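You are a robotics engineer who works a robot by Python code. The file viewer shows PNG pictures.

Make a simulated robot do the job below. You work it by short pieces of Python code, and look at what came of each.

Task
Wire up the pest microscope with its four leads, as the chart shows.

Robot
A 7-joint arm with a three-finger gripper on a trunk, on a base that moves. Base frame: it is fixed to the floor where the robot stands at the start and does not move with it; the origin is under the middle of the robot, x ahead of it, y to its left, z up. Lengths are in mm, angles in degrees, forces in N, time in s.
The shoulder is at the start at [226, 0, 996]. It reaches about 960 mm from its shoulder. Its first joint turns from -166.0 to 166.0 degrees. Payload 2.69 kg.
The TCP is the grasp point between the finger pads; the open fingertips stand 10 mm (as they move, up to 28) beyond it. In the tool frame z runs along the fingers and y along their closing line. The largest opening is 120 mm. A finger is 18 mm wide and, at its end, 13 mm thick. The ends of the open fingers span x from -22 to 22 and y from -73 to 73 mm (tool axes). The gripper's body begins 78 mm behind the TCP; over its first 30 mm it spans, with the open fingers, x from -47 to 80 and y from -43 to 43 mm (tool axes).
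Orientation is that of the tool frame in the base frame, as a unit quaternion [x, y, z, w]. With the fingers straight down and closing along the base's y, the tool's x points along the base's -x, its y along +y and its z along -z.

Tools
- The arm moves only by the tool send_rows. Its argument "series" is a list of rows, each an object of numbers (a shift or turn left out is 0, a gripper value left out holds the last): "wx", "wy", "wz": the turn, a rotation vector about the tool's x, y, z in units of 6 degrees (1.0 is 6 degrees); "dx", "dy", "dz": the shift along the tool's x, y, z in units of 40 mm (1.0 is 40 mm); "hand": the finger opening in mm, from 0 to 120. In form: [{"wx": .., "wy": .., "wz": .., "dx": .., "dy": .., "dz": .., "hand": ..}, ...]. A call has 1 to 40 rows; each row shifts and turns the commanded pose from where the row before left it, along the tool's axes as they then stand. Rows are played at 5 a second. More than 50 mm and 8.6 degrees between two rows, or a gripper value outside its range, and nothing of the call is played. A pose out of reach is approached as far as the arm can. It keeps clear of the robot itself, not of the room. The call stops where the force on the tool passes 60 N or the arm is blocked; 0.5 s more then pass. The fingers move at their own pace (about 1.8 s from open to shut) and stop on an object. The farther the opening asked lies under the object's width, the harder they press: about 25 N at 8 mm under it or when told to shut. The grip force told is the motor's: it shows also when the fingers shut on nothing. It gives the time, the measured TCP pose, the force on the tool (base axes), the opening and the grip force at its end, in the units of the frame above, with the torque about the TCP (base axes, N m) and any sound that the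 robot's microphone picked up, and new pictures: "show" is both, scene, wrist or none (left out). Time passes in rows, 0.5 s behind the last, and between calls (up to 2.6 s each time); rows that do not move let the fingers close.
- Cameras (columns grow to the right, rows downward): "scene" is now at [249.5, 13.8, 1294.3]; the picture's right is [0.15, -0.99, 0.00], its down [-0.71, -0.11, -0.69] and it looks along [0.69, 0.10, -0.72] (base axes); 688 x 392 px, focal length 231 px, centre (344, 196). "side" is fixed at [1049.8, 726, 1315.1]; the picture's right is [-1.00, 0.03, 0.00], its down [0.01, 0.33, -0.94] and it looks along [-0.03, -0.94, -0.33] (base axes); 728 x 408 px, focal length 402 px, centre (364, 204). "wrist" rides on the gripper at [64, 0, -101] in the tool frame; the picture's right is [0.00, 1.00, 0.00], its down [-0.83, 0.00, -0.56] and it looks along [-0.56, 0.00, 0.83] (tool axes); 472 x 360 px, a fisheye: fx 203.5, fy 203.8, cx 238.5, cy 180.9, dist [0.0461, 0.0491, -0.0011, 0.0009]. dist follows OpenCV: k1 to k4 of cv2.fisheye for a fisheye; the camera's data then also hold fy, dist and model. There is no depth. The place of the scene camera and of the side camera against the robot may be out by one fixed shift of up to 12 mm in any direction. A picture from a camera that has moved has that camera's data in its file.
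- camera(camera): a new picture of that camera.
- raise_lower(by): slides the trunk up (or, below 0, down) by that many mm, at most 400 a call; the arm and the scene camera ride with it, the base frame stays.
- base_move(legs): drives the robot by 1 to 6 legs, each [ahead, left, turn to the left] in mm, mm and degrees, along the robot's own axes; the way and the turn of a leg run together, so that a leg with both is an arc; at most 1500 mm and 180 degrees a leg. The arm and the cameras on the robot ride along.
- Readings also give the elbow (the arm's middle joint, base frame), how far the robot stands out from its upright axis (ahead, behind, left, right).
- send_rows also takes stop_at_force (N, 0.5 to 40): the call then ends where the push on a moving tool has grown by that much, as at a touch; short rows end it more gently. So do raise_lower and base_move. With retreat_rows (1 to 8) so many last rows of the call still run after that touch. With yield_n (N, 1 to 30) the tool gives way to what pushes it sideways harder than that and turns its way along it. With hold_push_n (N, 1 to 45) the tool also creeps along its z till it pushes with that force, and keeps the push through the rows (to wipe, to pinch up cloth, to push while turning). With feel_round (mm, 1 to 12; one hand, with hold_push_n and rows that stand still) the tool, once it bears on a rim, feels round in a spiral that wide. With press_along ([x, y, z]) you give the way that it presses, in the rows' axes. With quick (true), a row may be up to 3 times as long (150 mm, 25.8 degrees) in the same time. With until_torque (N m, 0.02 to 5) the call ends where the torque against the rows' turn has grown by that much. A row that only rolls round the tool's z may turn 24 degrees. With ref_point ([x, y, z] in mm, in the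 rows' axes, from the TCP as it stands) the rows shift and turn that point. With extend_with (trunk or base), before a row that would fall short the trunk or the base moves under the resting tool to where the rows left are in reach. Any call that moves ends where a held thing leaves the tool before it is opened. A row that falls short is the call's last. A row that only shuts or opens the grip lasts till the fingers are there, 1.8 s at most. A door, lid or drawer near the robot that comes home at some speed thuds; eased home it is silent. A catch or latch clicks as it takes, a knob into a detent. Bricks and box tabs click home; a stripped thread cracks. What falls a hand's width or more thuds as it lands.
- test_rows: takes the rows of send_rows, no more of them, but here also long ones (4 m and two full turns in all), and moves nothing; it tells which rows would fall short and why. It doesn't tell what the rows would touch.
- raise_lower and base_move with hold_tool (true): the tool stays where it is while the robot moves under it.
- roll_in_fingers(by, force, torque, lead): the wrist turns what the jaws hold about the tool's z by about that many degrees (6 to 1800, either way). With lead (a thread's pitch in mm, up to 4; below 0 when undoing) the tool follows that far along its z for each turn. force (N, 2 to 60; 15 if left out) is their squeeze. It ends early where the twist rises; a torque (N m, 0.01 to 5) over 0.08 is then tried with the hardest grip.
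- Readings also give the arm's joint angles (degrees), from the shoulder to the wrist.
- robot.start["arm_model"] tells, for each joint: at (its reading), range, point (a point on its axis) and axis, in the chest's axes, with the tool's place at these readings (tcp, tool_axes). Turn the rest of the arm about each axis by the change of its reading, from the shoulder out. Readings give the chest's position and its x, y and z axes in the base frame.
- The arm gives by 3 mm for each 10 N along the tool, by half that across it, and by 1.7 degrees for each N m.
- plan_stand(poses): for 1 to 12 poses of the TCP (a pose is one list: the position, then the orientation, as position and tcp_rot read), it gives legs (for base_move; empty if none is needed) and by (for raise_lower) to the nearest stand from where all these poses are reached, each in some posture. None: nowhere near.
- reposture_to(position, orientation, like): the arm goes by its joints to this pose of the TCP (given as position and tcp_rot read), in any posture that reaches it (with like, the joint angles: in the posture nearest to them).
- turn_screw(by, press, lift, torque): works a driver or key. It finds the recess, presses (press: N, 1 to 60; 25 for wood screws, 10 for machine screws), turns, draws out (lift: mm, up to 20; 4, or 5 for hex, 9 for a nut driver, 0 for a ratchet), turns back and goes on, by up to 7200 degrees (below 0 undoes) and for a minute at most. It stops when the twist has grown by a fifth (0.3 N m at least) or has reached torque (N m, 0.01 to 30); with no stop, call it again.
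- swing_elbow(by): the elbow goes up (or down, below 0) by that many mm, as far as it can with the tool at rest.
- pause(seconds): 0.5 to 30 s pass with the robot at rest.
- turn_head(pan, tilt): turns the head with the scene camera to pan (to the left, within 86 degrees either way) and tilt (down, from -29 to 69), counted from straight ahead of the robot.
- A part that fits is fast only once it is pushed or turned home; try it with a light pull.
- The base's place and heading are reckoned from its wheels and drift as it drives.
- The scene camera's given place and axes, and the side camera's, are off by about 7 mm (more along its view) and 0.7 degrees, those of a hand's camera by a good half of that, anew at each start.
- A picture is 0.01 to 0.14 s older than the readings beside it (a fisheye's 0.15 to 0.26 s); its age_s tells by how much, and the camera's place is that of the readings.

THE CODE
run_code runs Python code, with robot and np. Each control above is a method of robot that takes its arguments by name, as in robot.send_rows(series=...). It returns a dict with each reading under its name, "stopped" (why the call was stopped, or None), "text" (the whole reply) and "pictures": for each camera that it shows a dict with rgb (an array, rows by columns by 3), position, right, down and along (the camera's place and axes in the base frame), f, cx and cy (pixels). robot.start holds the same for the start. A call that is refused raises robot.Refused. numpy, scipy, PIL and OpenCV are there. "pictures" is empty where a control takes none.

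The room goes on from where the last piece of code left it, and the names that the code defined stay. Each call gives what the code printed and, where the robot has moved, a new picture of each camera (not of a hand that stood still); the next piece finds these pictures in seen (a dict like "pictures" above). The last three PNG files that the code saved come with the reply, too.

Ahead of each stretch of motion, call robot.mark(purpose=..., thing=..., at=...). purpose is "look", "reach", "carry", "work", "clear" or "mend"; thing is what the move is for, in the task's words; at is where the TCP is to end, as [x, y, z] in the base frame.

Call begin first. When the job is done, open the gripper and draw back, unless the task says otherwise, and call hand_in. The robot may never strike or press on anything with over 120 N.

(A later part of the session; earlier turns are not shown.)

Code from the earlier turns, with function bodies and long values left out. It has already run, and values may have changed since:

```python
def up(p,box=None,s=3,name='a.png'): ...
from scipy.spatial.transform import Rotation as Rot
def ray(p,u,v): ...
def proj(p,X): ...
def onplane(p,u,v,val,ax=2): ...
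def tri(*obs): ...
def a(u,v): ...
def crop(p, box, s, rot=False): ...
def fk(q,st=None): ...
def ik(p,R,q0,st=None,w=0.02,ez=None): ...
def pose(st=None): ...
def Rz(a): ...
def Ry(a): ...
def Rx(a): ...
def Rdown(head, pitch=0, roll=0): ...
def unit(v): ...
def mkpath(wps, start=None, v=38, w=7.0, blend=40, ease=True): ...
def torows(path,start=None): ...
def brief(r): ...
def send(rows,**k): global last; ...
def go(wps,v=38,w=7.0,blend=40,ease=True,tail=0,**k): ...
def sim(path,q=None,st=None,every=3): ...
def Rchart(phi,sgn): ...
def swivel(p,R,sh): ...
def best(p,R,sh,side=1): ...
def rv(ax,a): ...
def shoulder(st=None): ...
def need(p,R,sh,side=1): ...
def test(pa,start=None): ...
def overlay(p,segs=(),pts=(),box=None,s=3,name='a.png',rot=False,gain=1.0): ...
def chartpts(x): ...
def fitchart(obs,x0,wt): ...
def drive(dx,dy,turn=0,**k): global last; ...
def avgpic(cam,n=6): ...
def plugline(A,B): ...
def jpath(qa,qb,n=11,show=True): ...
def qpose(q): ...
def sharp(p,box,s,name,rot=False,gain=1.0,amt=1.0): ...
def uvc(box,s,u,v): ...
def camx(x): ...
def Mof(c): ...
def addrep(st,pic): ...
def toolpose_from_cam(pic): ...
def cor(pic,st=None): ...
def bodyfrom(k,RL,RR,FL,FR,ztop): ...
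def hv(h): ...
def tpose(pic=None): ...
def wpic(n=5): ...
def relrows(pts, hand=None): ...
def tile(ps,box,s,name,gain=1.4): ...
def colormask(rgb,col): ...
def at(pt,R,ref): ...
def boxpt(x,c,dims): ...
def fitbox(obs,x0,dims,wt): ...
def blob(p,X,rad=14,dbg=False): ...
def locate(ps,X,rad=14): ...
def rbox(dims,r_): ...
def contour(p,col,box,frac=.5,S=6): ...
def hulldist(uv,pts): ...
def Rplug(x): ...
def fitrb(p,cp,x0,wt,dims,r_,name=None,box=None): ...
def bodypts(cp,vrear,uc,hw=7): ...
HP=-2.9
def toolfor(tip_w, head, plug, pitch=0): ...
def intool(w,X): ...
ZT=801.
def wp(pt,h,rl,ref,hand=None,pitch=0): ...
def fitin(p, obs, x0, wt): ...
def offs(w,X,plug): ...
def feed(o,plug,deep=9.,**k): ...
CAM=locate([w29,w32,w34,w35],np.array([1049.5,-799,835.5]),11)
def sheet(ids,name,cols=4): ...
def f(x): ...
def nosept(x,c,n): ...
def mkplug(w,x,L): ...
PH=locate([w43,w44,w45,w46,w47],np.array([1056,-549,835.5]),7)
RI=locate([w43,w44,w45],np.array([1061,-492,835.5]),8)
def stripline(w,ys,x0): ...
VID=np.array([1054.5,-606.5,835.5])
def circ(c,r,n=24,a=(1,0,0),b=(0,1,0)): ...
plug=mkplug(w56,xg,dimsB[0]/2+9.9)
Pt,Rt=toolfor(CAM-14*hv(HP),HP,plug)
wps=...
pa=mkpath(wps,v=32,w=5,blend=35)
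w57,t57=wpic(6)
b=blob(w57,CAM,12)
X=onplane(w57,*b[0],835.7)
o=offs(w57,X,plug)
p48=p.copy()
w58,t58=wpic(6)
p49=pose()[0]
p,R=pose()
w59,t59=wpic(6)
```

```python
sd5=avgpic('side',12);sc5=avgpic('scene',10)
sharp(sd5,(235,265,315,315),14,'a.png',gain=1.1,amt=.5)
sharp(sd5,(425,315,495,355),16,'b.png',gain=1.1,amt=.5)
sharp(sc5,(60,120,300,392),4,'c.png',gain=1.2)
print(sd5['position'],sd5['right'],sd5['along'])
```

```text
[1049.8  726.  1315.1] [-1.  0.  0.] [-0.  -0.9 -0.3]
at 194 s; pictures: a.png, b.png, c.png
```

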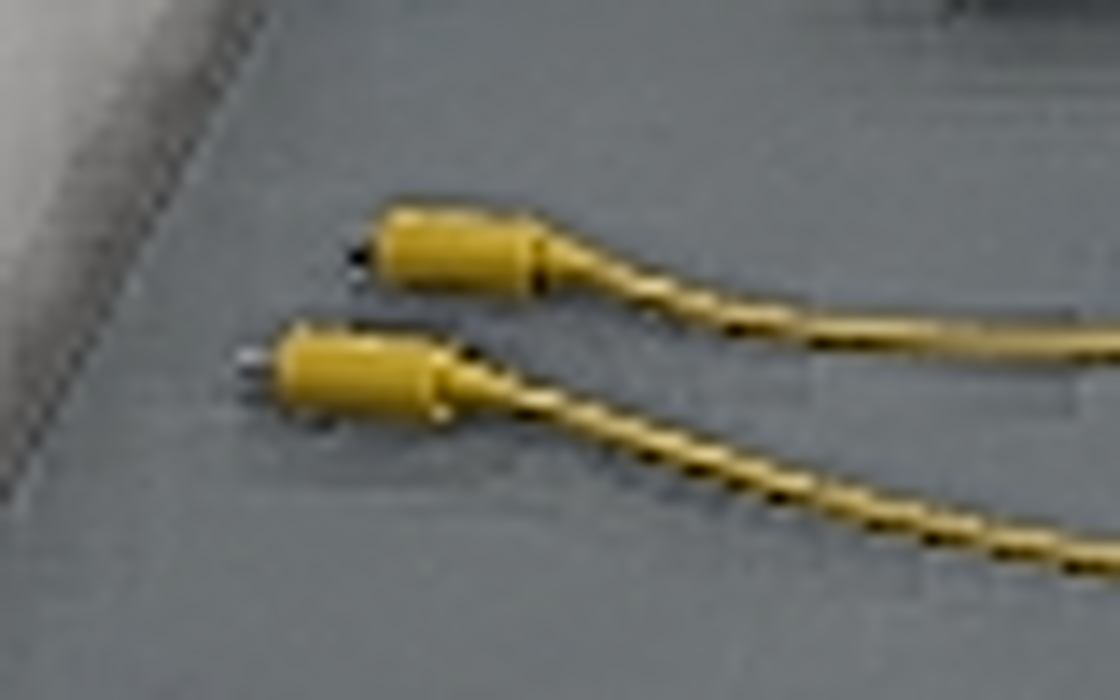

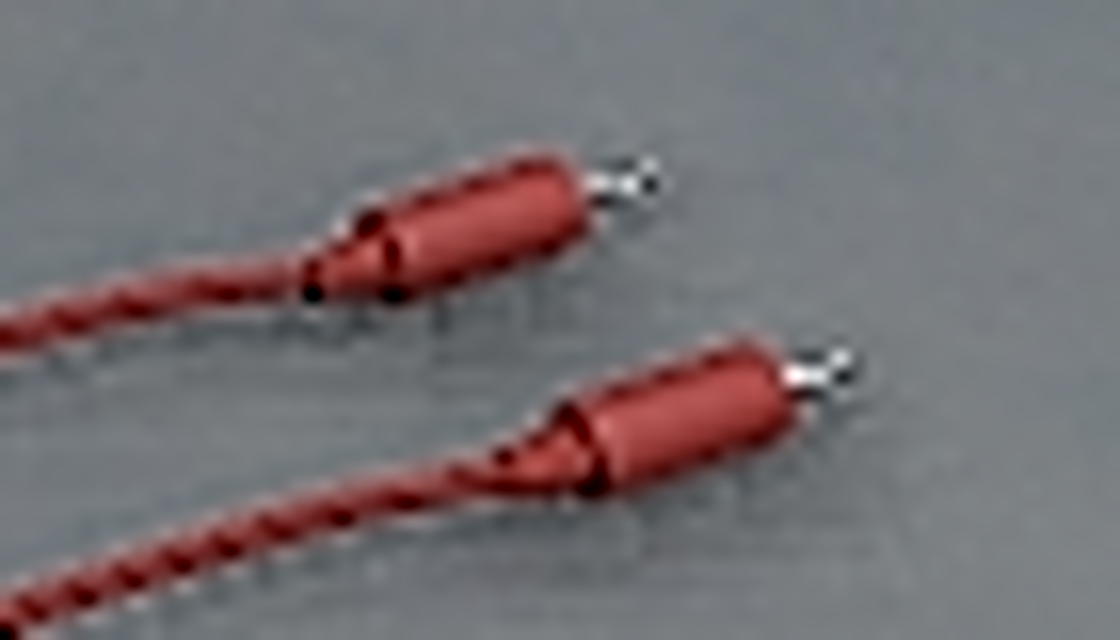

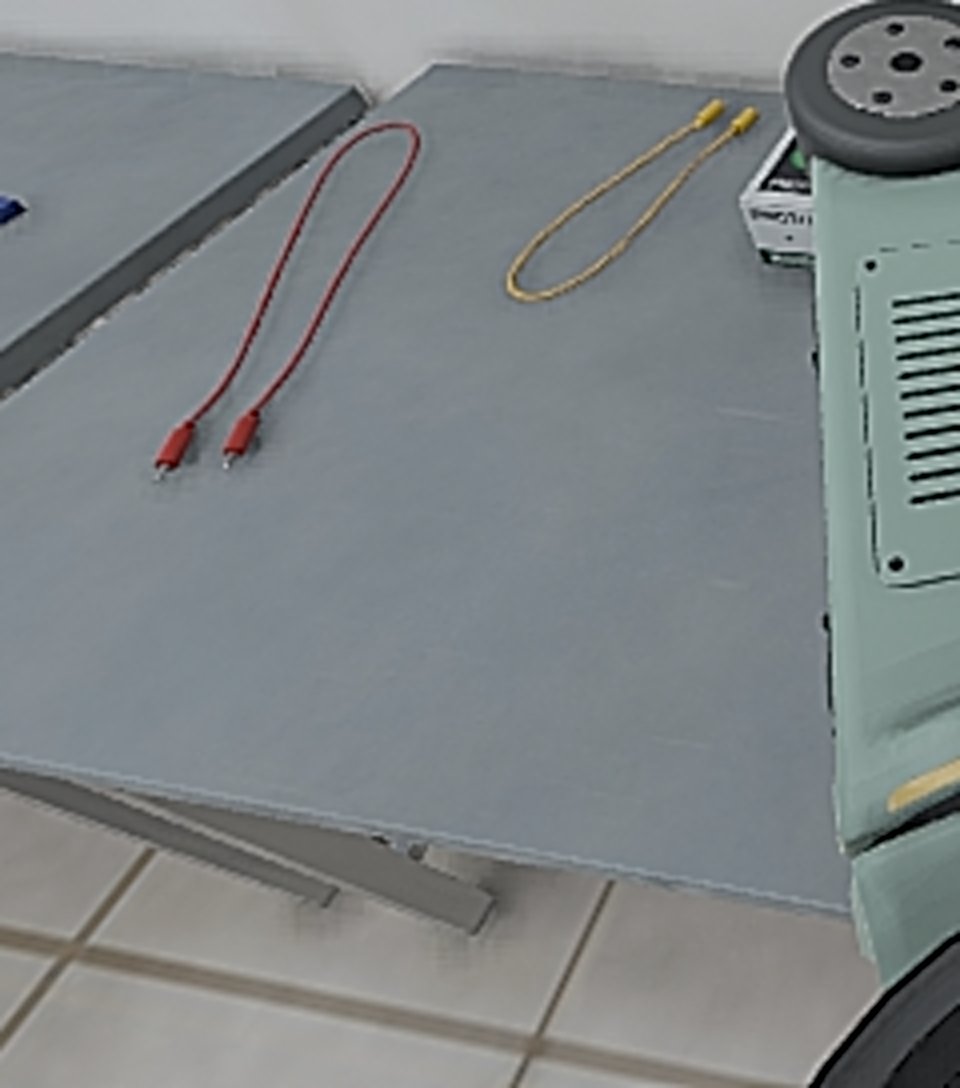

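```python
ka=crop(sd5,(235,265),14);kb=crop(sd5,(425,315),16);kc=crop(sc5,(60,120),4)
for nm,k,A,B,T in (('Y right',ka,(540,258),(380,245),(325,240)),('Y left',ka,(445,384),(282,366),(222,360)),('R right',kb,(380,257),(578,195),(660,172)),('R left',kb,(580,450),(778,385),(860,360))):
    a=onplane(*k(*A),ZT+6.5);b_=onplane(*k(*B),ZT+6.5);t_=onplane(*k(*T),ZT+6.5);print(nm,plugline(a,b_),'front',b_.round(),'nose %.1f'%np.linalg.norm(t_-b_))
print('table back edge (side)',onplane(*ka(270,20),ZT).round(),onplane(*ka(10,510),ZT).round())
for nm,A,B in (('Y right',(736,128),(754,112)),('Y left',(700,121),(719,105)),('R right',(250,415),(231,453)),('R left',(187,426),(164,465))):
    print(nm,plugline(onplane(*kc(*A),ZT+6.5),onplane(*kc(*B),ZT+6.5)))
print('table back edge (scene)',onplane(*kc(437,64),ZT).round(),onplane(*kc(780,93),ZT).round(),'front',onplane(*kc(0,762),ZT).round(),onplane(*kc(850,915),ZT).round())
print('legs',onplane(*kc(485,920),0).round(),onplane(*kc(330,898),0).round())
print('yellow loop',onplane(*kc(515,292),ZT+2).round(),'red loop',onplane(*kc(405,125),ZT+2).round())
sharp(sd5,(0,0,400,408),3,'a.png',gain=1.0,amt=.3)
```

```text
Y right (array([1258.2, -151. ,  807.5]), np.float64(-10.601389466813952), np.float64(29.452266435628097)) front [1273. -154.  808.] nose 10.3
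Y left (array([1266.6, -110.6,  807.5]), np.float64(-13.050707705818477), np.float64(29.459364579994176)) front [1281. -114.  808.] nose 10.8
R right (array([843.1,  45.5, 807.5]), np.float64(-157.46996518149265), np.float64(30.55665955665015)) front [829.  40. 808.] nose 12.6
R left (array([828. ,  83.4, 807.5]), np.float64(-157.6972203476667), np.float64(29.582059558297196)) front [814.  78. 808.] nose 12.3
table back edge (side) [1314. -251.  801.] [1319.  -82.  801.]
Y right (array([1272.8, -142. ,  807.5]), np.float64(-14.263504960947307), np.float64(28.93327886514135))
Y left (array([1281.1, -102.1,  807.5]), np.float64(-14.430248764018772), np.float64(29.496635520857737))
R right (array([871.9,  63.2, 807.5]), np.float64(-159.6632713420932), np.float64(33.8185925172612))
R left (array([858.6, 100.7, 807.5]), np.float64(-161.25040027890728), np.float64(33.74802688038554))
table back edge (scene) [1351.  235.  801.] [1332. -154.  801.] front [659.  34. 801.] [ 634. -450.  801.]
legs [714. 219.   0.] [718. 424.   0.]
yellow loop [1027.  -45.  803.] red loop [1239.  194.  803.]
at 194 s; pictures: a.png
```

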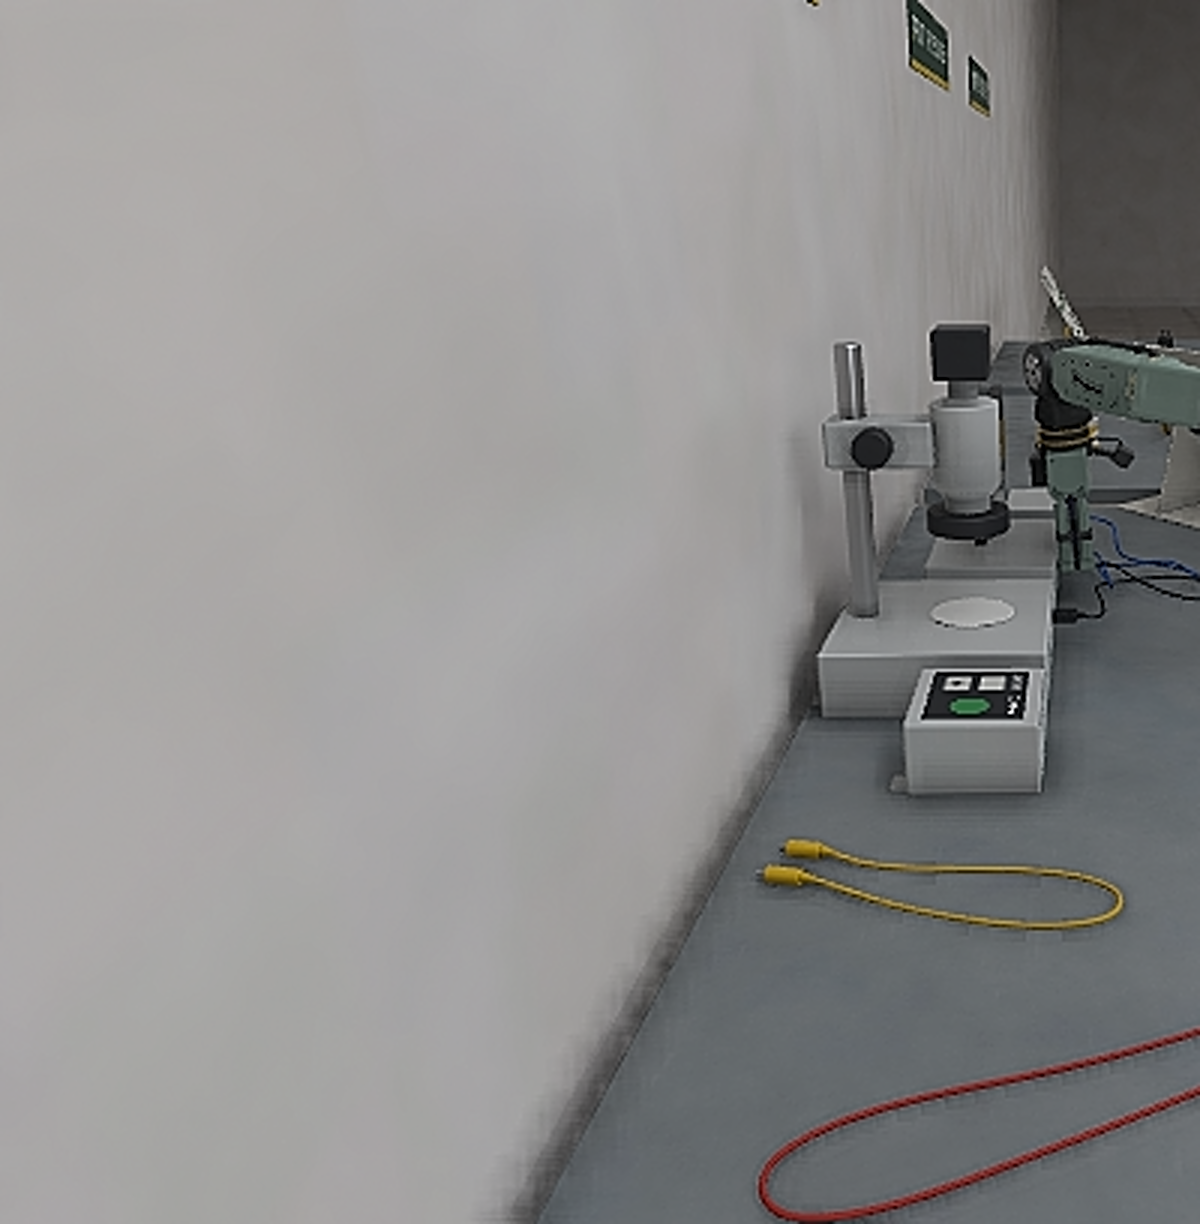

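```python
p,R=pose()
Pc=np.array([935,-720,925.])
robot.mark(purpose='clear',thing='black lead, plug in Link unit CAMERA',at=Pc.tolist())
send([{'hand':30}])
go([(p+[-7,0,30],Rdown(-2.5,-2),30),(p+[-30,12,58],Rdown(-4),28),(Pc,Rdown(-12),26)],blend=22)
w60,t60=wpic(4)
robot.mark(purpose='reach',thing='yellow lead, first plug',at=[1008,-250,925])
drive(73,470)
sc6=avgpic('scene',8);sharp(sc6,(150,100,550,330),3,'a.png',gain=1.2)
sharp(t60,(0,100,472,330),3,'b.png',gain=1.3)
```

```text
t 195.3 stop None p [1021.9 -796.5  865.4] head/pitch/roll [-2.5 -5.  -1.9] F [-0.2, 0.6, 0.0] M [0.01, 0.01, 0.01] w 30.0 0.1
  q [-30.3, 99.8, 90.6, 91.6, -105.1, -89.6, -61.7] elbow [857.2, -479.3, 1101.7] chest [424.3, -607.1, 1037.7]
  > mean force: [-0.19, -0.06, 0.46]
  > joints allow a turn about the tool's z of: [230.0, -120.0]
t 197.9 stop None p [ 935.9 -722.2  919.2] head/pitch/roll [-11.9  -0.1  -0.2] F [0.0, 0.6, 0.1] M [0.0, 0.03, 0.02] w 26.1 0.1
  q [-48.5, 104.7, 80.9, 116.0, -107.3, -91.3, -60.1] elbow [789.6, -390.2, 1135.4] chest [424.3, -607.1, 1037.9]
  > joints allow a turn about the tool's z of: [230.0, -120.0]
t 201.9 stop None p [1012.4 -258.7  920.7] head/pitch/roll [-12.4   0.   -0.3] F [-0.3, -0.6, 0.1] M [-0.03, 0.02, 0.02] w 26.1 0.1
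  q [-48.5, 104.7, 80.8, 116.0, -107.3, -91.3, -60.1] elbow [867.5, 74.4, 1135.8] chest [500.5, -139.2, 1037.8]
  base [378.6, -136.1, -3.4]
at 202 s; pictures: scene, wrist, side, a.png, b.png
```

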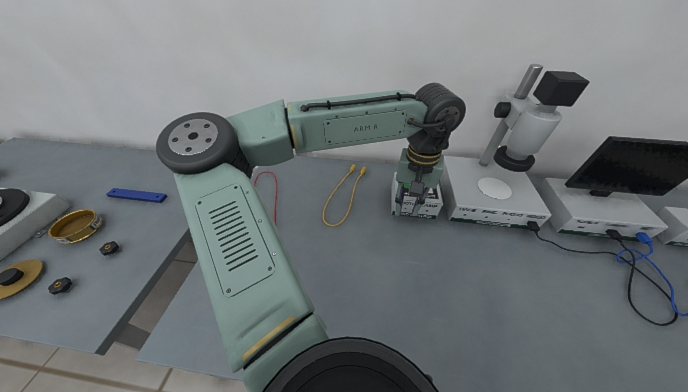

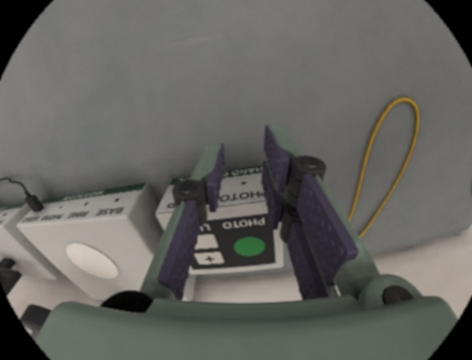

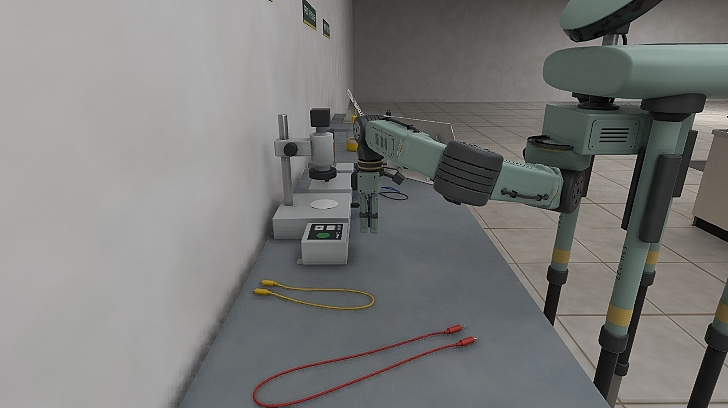

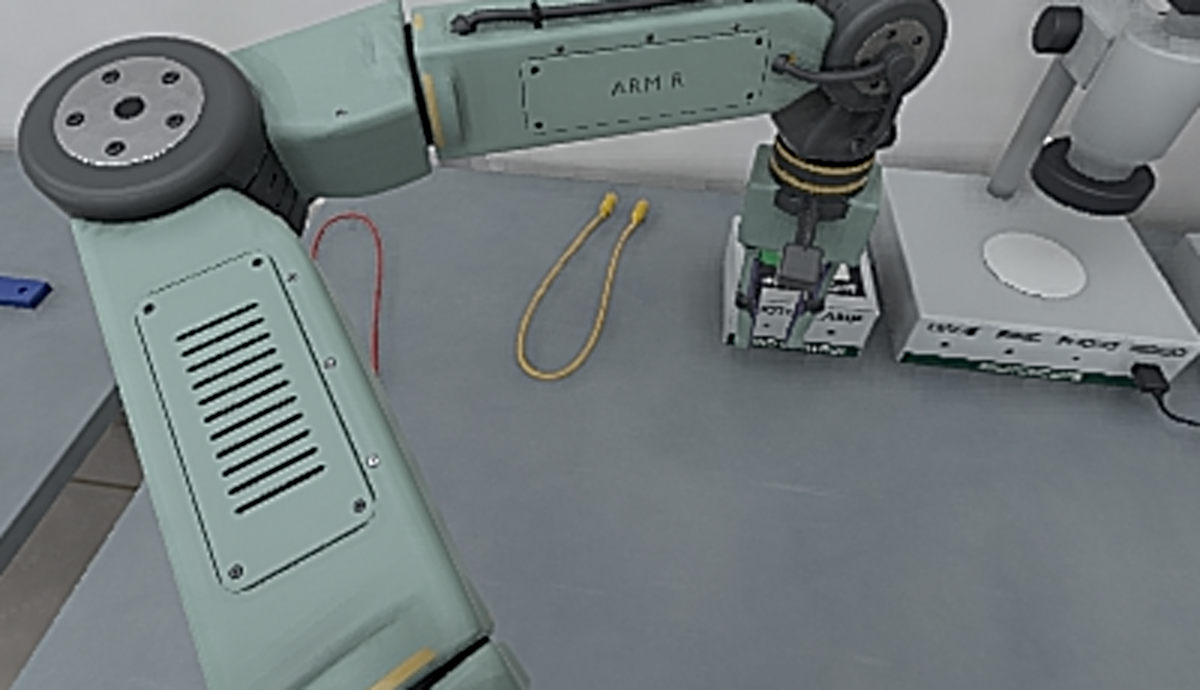

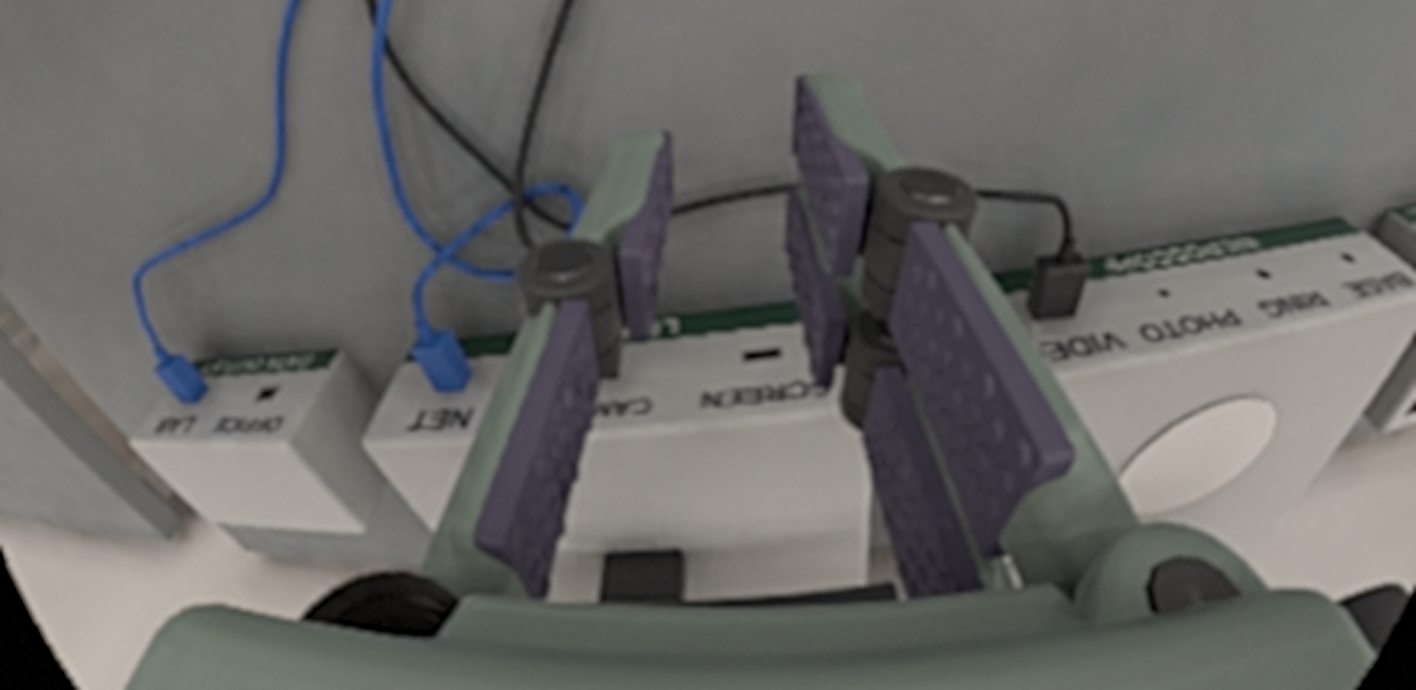

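```python
w61,t61=wpic(6)
overlay(w61,[],[PH,RI,[1074,-326,835.5],[1077,-265,835.5]],(20,160,320,280),5,'a.png',gain=1.2)
sharp(sc6,(335,152,385,192),16,'b.png',gain=1.1,amt=.4)
overlay(sc6,[],[PH,RI,[1074,-326,835.5],[1077,-265,835.5],VID],(380,180,560,240),7,'c.png')
```

```text
at 202 s; pictures: a.png, b.png, c.png
```

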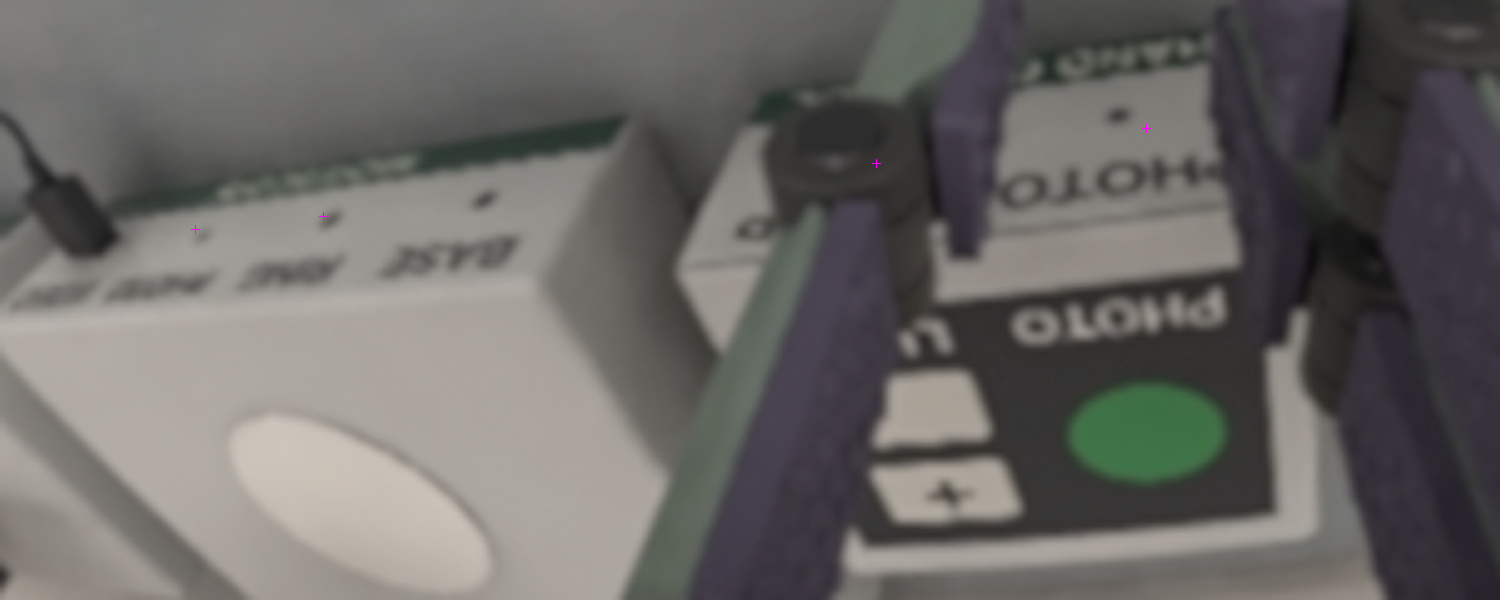

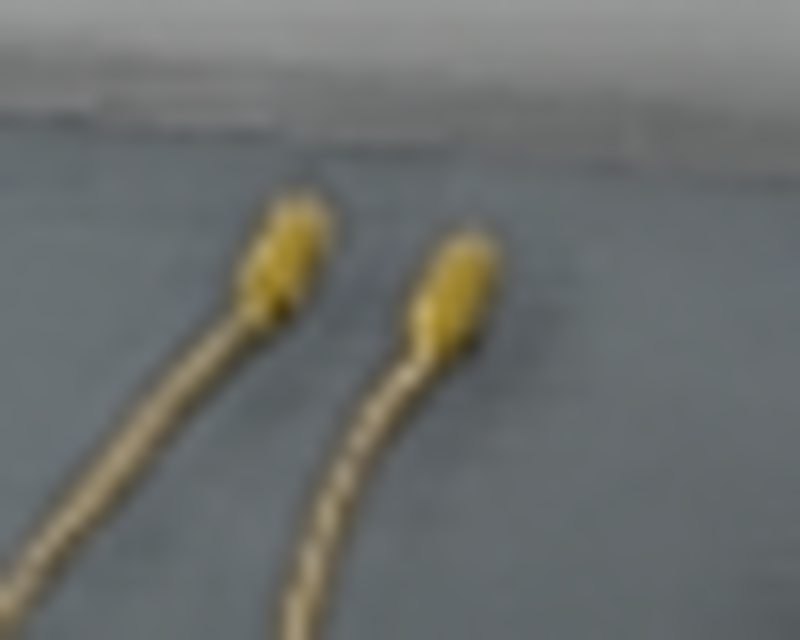

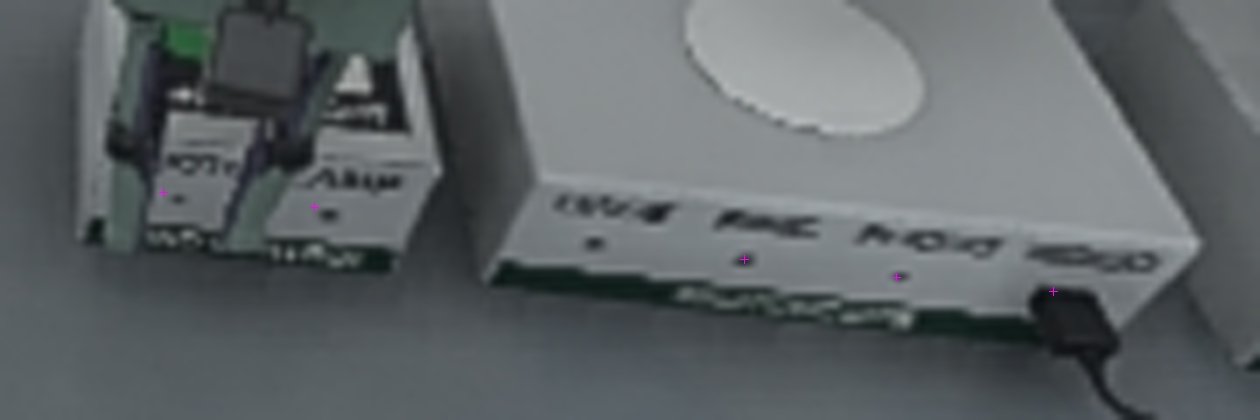

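```python
k=crop(w61,(20,160),5)
PH=onplane(*k(201,236),835.5);RI=onplane(*k(330,219),835.5);HPH=onplane(*k(1118,116),835.5);print(PH,RI,HPH)
k=crop(sc6,(380,180),7);print([onplane(*k(*uv),835.5).round(1) for uv in ((178,199),(328,215),(743,261),(900,277))])
k=crop(sc6,(335,152),16)
YR=onplane(*k(455,292),ZT+6.5);YL=onplane(*k(286,252),ZT+6.5);print(YR,YL,onplane(*k(400,152),ZT))
hd=-14;Rg=Rdown(hd,4);Pg=at(YR,Rg,[-11,0,21]);print(Pg)
p,R=pose()
Pa=Pg+[0,0,30]-10*hv(hd)
wps=[(np.array([1150,-165,918.]),Rdown(-13,2),26),(Pa+[-8,2,18],Rg,26),(Pa,Rg,26)]
pa=mkpath(wps,blend=30);print(test(pa)[0])
robot.mark(purpose='reach',thing='yellow lead, first plug',at=Pg.round().tolist())
send(torows(pa))
w62,t62=wpic(6);sharp(t62,(170,90,350,240),6,'a.png',gain=1.3)
sd=avgpic('side',6);sharp(sd,(200,130,330,320),5,'b.png')
```

```text
[1059.4 -548.1  835.5] [1062.1 -489.7  835.5] [1072.6 -270.3  835.5]
[array([1073.7, -270.9,  835.5]), array([1070.2, -330.9,  835.5]), array([1059.8, -491.1,  835.5]), array([1056.7, -549.9,  835.5])]
[1269.  -146.7  807.5] [1279.9 -108.2  807.5] [1327.4 -132.5  801. ]
[1257.  -143.6  827.7]
[]
t 204.5 stop None p [1246.4 -141.9  859.7] head/pitch/roll [-13.9   3.8   0.1] F [0.3, -0.5, 0.2] M [0.0, 0.01, 0.0] w 26.1 0.0
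  q [-39.2, 96.3, 90.0, 69.5, -94.5, -88.6, -20.0] elbow [911.6, 31.3, 1076.9] chest [501.9, -139.0, 1038.0]
  > joints allow a turn about the tool's z of: [190.0, -150.0]
at 205 s; pictures: scene, wrist, side, a.png, b.png
```

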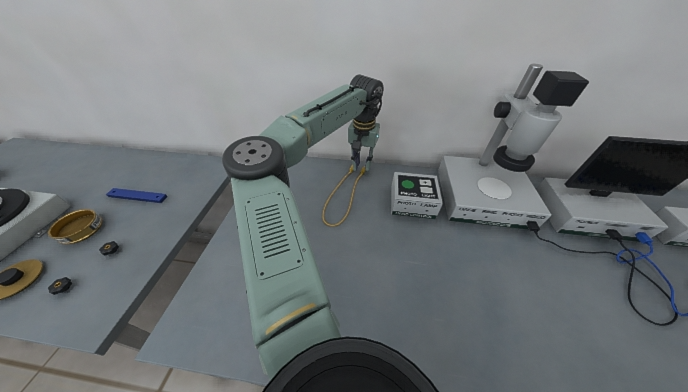

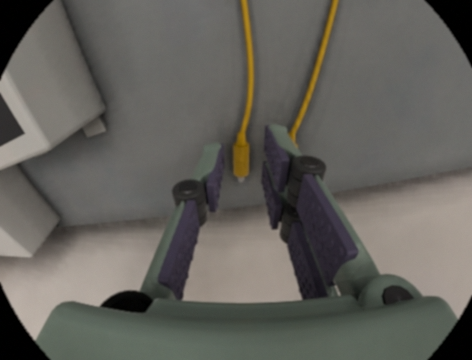

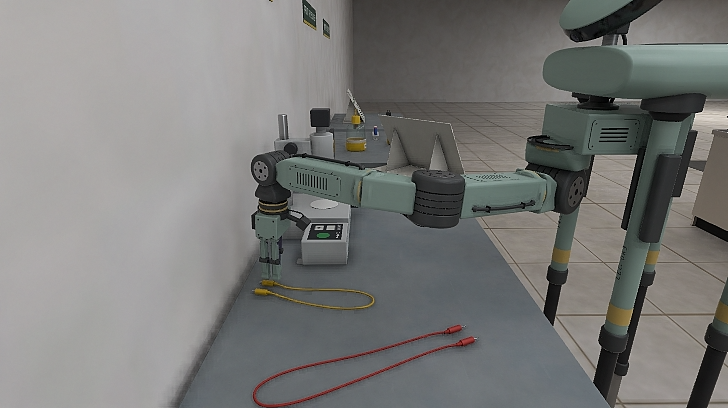

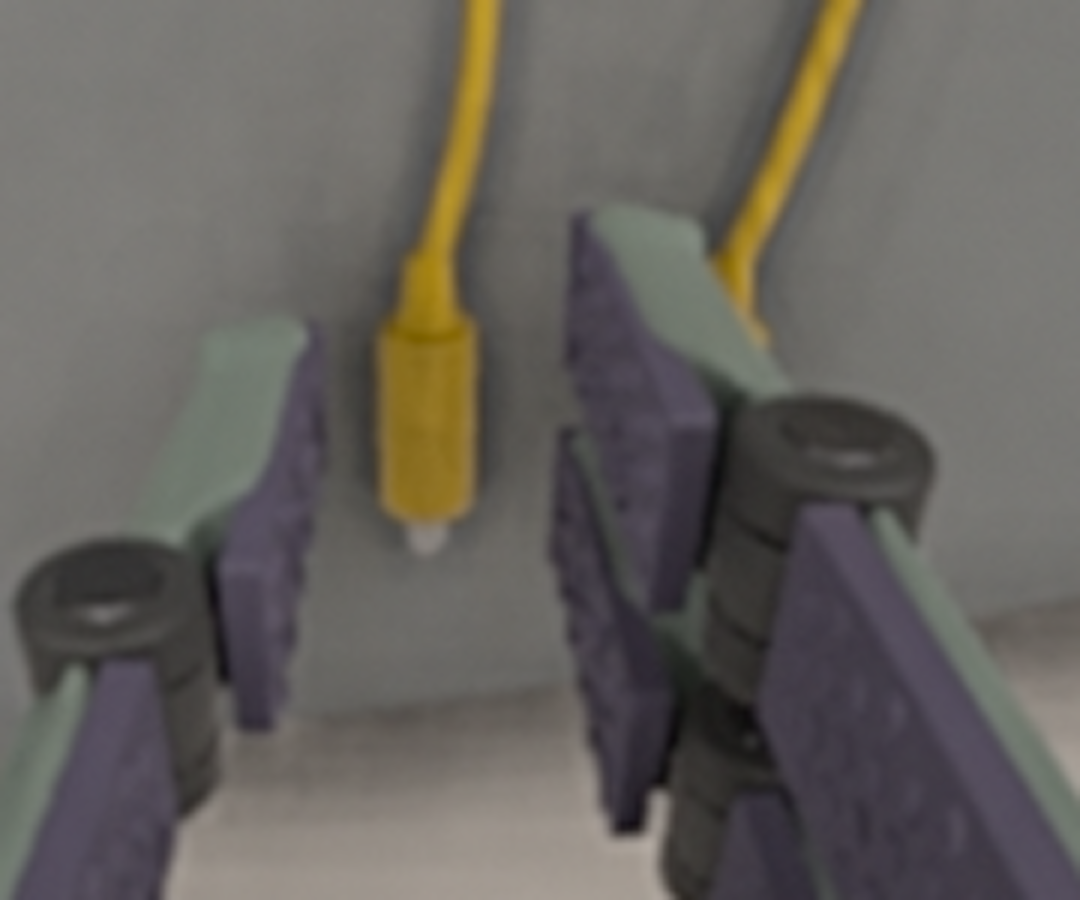

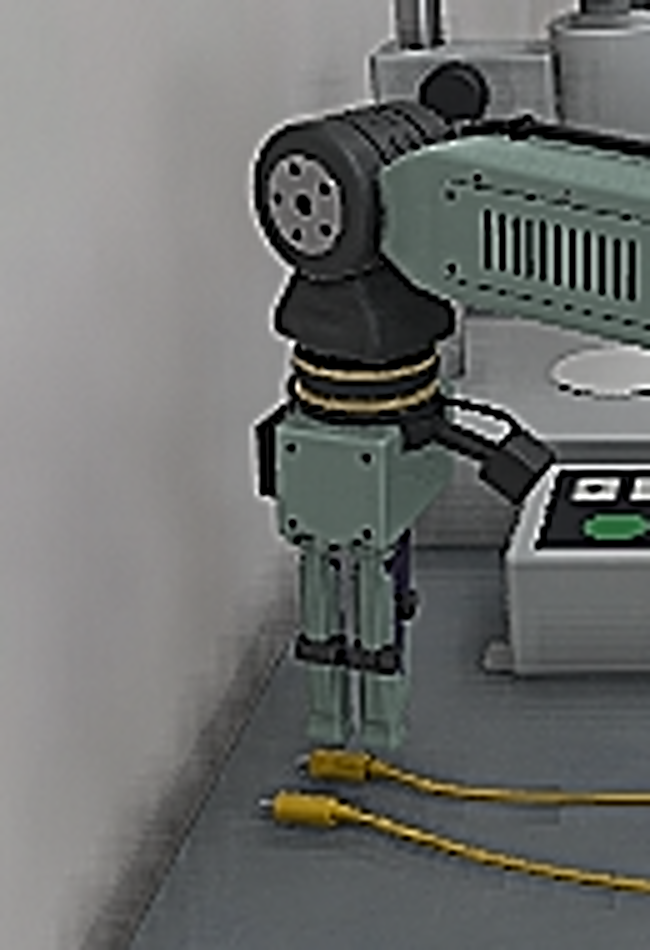

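```python
def roundplug(k,RL,RR,FL,FR,r=7.):
    for _ in range(3):
        q=[onplane(*k(*uv),ZT+r) for uv in (RL,RR,FL,FR)];r=(np.linalg.norm(q[0]-q[1])+np.linalg.norm(q[2]-q[3]))/4
    rear=(q[0]+q[1])/2;front=(q[2]+q[3])/2;d=front-rear;h=np.degrees(np.arctan2(d[1],d[0]))
    print('len %.1f dia %.1f'%(np.linalg.norm(d),2*r),'front',front,'head %.1f'%h);return front,h,r,np.linalg.norm(d)
k=crop(w62,(170,90),6)
fr,hd,rY,LY=roundplug(k,(379,326),(478,324),(381,500),(472,502))
tp=onplane(*k(425,557),ZT+rY+2.75);print('nose',(tp-fr)@hv(hd),'edge',onplane(*k(425,706),ZT))
Rg=Rdown(hd,4);Pg=fr-Rg@np.array([-25,0,0.]);Pg[2]=831.0
Pg[:2]=(fr-25.6*hv(hd))[:2];print(Pg,Rg.T@(fr-Pg))
robot.mark(purpose='reach',thing='yellow lead, first plug',at=Pg.round().tolist())
r=go([(Pg+[0,0,15],Rg,25),(Pg,Rg,25)],v=10,w=4,blend=6)
send([{'hand':0}])
w63,t63=wpic(6);sharp(t63,(195,120,295,220),10,'a.png',gain=1.3)
```

```text
len 28.4 dia 13.1 front [1279.8 -151.5  807.5] head -13.8
nose 8.110797427966466 edge [1326.7 -162.8  801. ]
[1254.9 -145.4  831. ] [-23.9  -0.   25.2]
t 206.1 stop None p [1254.5 -146.1  830.5] head/pitch/roll [-14.    4.3   0.1] F [0.8, -0.9, -0.6] M [-0.01, -0.01, -0.03] w 24.2 0.0
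  q [-37.9, 93.6, 91.0, 68.0, -92.1, -86.4, -19.6] elbow [918.2, 29.3, 1059.1] chest [502.0, -139.1, 1038.0]
  > joints allow a turn about the tool's z of: [190.0, -150.0]
t 206.8 stop None p [1254.5 -146.1  830.4] head/pitch/roll [-14.    4.3   0.1] F [0.4, 0.9, 0.3] M [0.0, -0.04, 0.03] w 12.9 24.9
  q [-37.9, 93.6, 91.0, 68.0, -92.1, -86.4, -19.6] elbow [918.2, 29.3, 1059.1] chest [502.0, -139.0, 1038.0]
  > mean force: [-0.32, 0.11, -0.14]
  > joints allow a turn about the tool's z of: [190.0, -150.0]
at 207 s; pictures: scene, wrist, side, a.png
```

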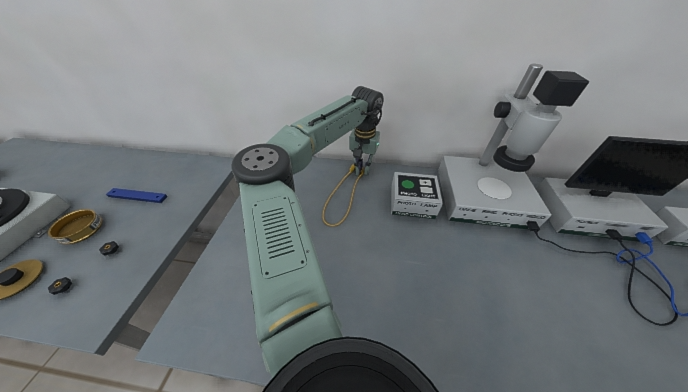

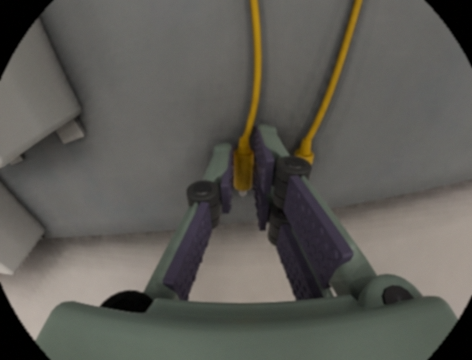

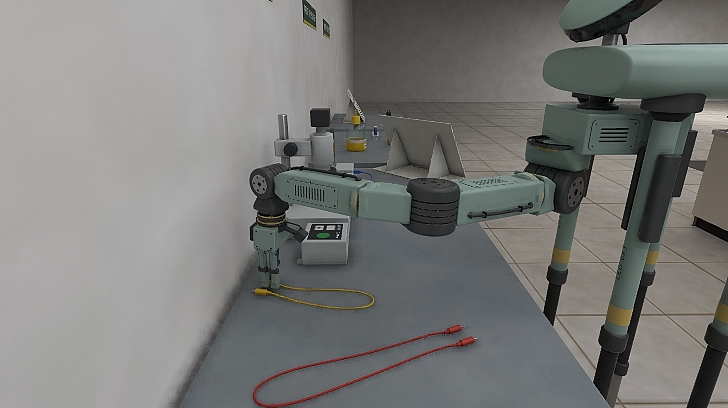

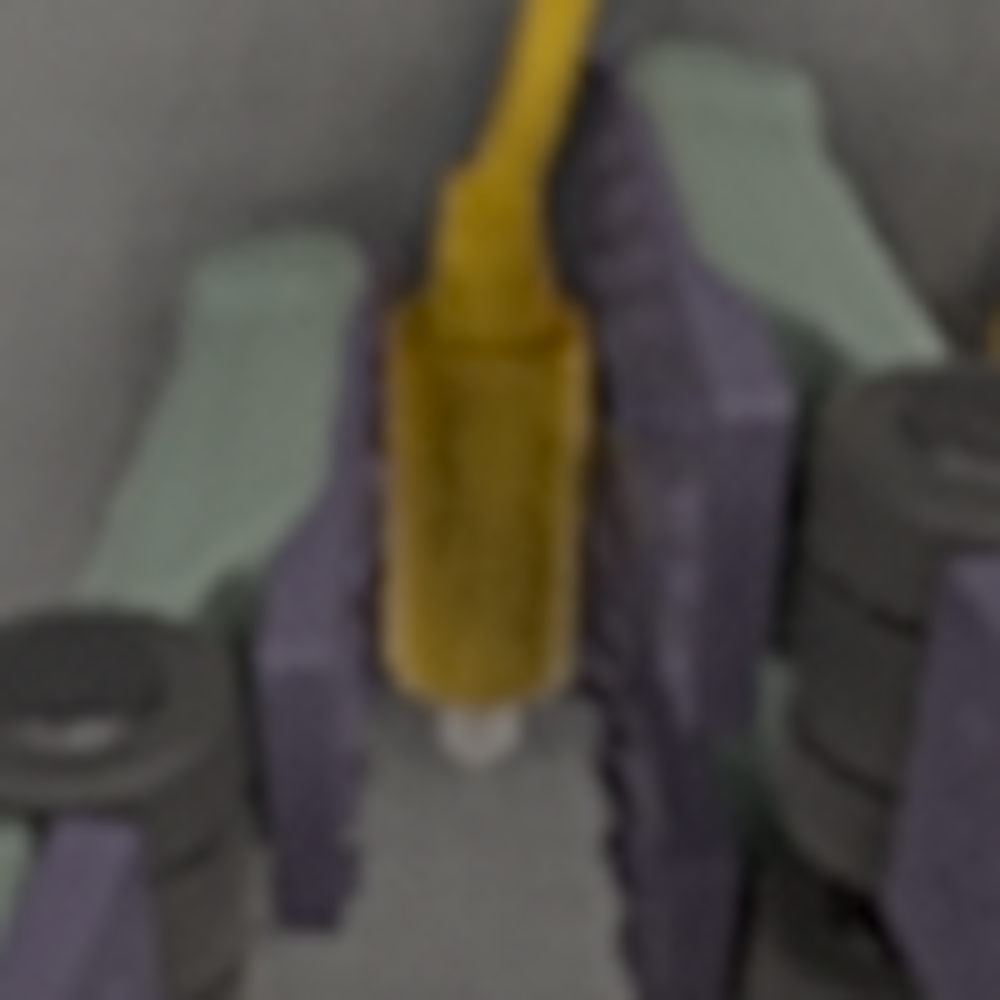

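```python
k=crop(w63,(195,120),10)
fr,hd,r_,L_=roundplug(k,(388,318),(593,322),(387,660),(574,665),6.5)
rY=6.4
ft=onplane(*k(480,707),ZT+2*rY);tp=onplane(*k(478,769),ZT+rY+2.75)
print('front by top',intool(w63,ft),'by sides',intool(w63,fr),'tip',intool(w63,tp))
def mkround(w,tipw,hd):
    return dict(R=w['tR'].T@Rz(hd)@np.diag([1.,-1,-1]),tip=intool(w,tipw))
plug=mkround(w63,np.array([tp[0],tp[1],ZT+rY]),hd);print(plug['tip'],Rot.from_matrix(plug['R']@np.diag([-1.,-1,1])).as_euler('ZYX',degrees=True))
p,R=pose()
RI=np.array([1061.,-490.5,835.7])
Pt,Rt=toolfor(RI-14*hv(HP),HP,plug)
wps=[(p+[-8,0,36],R),(np.array([1170,-160,915.]),R),(np.array([1030,-200,915.]),Rdown(-18,4)),(np.array([990,-300,900.]),Rdown(-14,4)),(Pt-22*hv(HP)+[0,25,12],Rt),(Pt,Rt)]
pa=mkpath(wps,v=34,w=5,blend=35);bad=test(pa)[0];print(len(pa),bad,Pt)
if not bad:
    robot.mark(purpose='carry',thing='yellow lead, plug to Microscope RING',at=Pt.round().tolist())
    send(torows(pa))
    w64,t64=wpic(6)
    b=blob(w64,RI,9);print(b,proj(w64,RI));X=onplane(w64,*b[0],835.7);print(X,offs(w64,X,plug),offs(w64,RI,plug))
    sharp(t64,(190,130,300,260),8,'a.png',gain=1.4)
```

```text
len 28.2 dia 13.3 front [1278.2 -151.9  807.6] head -14.3
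front by top [-22.5  -0.4  18.2] by sides [-23.1  -0.2  24.4] tip [-31.3  -0.3  22.5]
[-31.1  -0.3  25.2] [0.3 4.3 0.2]
20 [] [1014.1 -488.   858.5]
t 211.3 stop None p [1018.8 -487.6  860.2] head/pitch/roll [-2.5  4.1  0.3] F [0.1, 0.5, 0.0] M [-0.02, 0.01, -0.02] w 12.9 24.3
  q [-11.8, 102.8, 93.2, 97.1, -98.3, -85.2, -85.9] elbow [954.1, -130.5, 1114.5] chest [502.0, -139.0, 1037.6]
  > joints allow a turn about the tool's z of: [250.0, -90.0]
(array([238.6, 204.4]), np.float32(38.04544)) [240.9 202.7]
[1062.8 -492.3  835.7] [12.   2.6  1. ] [10.1  0.8  1. ]
at 211 s; pictures: scene, wrist, side, a.png
```

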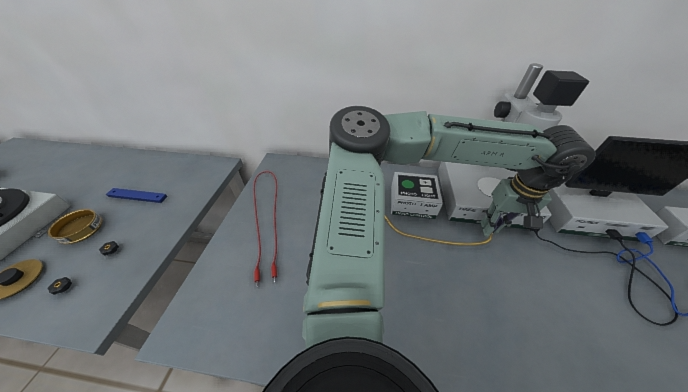

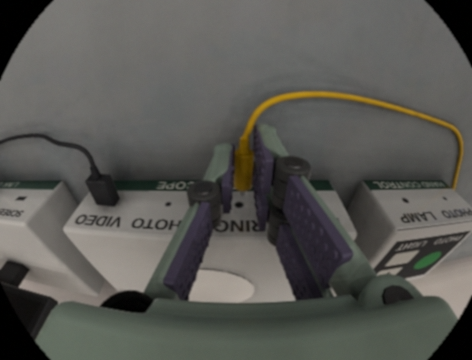

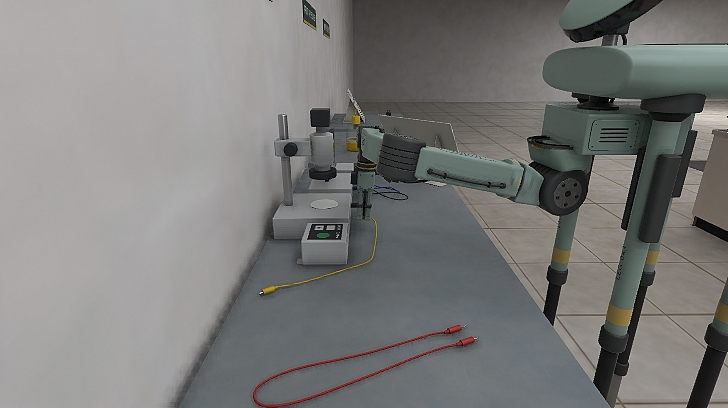

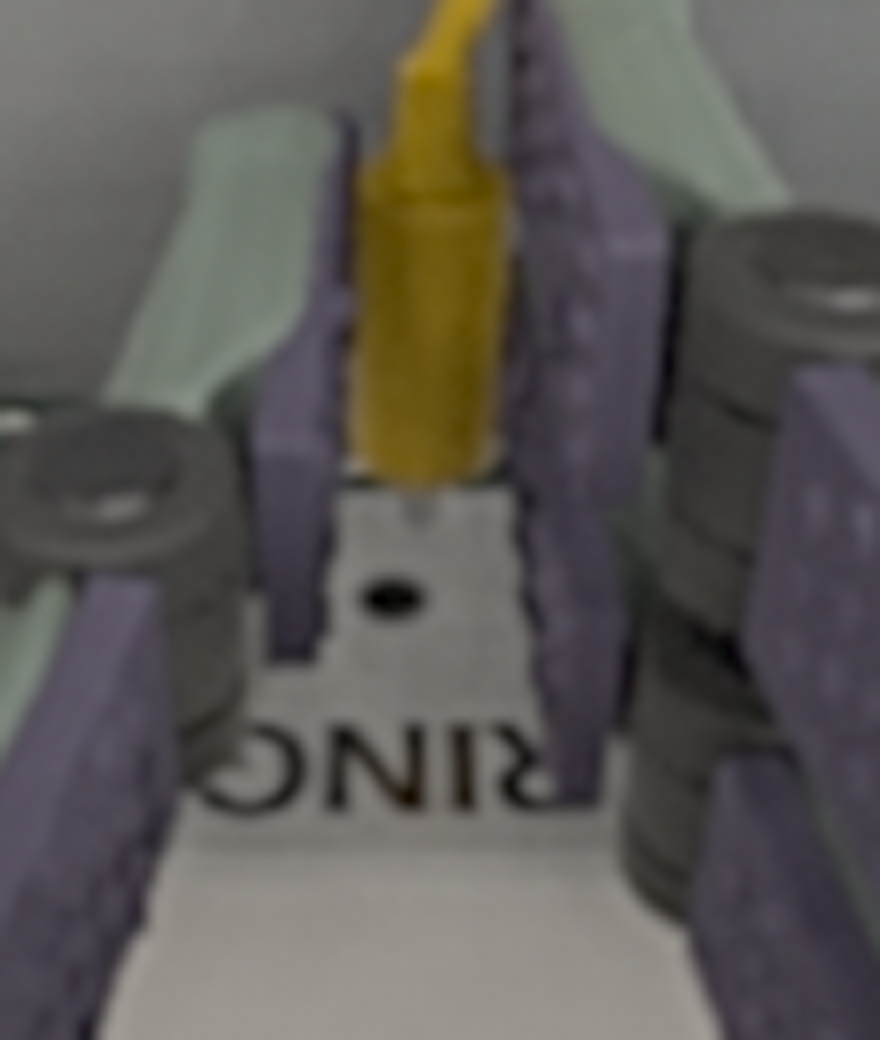

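```python
X=onplane(w64,*b[0],836.0);o=offs(w64,X,plug);o[1]-=.2;print(X,o)
p,R=pose();p48=p.copy()
robot.mark(purpose='work',thing='yellow lead, plug into Microscope RING',at=(p+R@plug['R']@(o+[8.5,0,0])).round().tolist())
r=feed(o,plug,deep=7.)
p,R=pose();print('moved',plug['R'].T@R.T@(p-p48))
w65,t65=wpic(6);sharp(t65,(205,140,285,230),11,'a.png',gain=1.7)
```

```text
[1062.5 -492.3  836. ] [11.7  2.4  0.7]
t 213.8 stop stopped in row 10: the force on the tool changed by as much as was asked; the commanded pose now lies on the row's line, as far along as the tool got p [1029.9 -490.9  858.9] head/pitch/roll [-2.4  3.7  0.3] F [0.1, 0.5, -0.1] M [-0.03, -0.05, 0.01] w 12.9 25.1
  q [-11.0, 102.2, 93.3, 94.2, -98.2, -85.8, -83.9] elbow [953.0, -136.7, 1111.0] chest [501.9, -139.0, 1037.6]
  > joints allow a turn about the tool's z of: [250.0, -90.0]
  > stopped in row 10: the force on the tool changed by as much as was asked; the commanded pose now lies on the row's line, as far along as the tool got
moved [11.3  2.8  1.2]
at 214 s; pictures: scene, wrist, side, a.png
```

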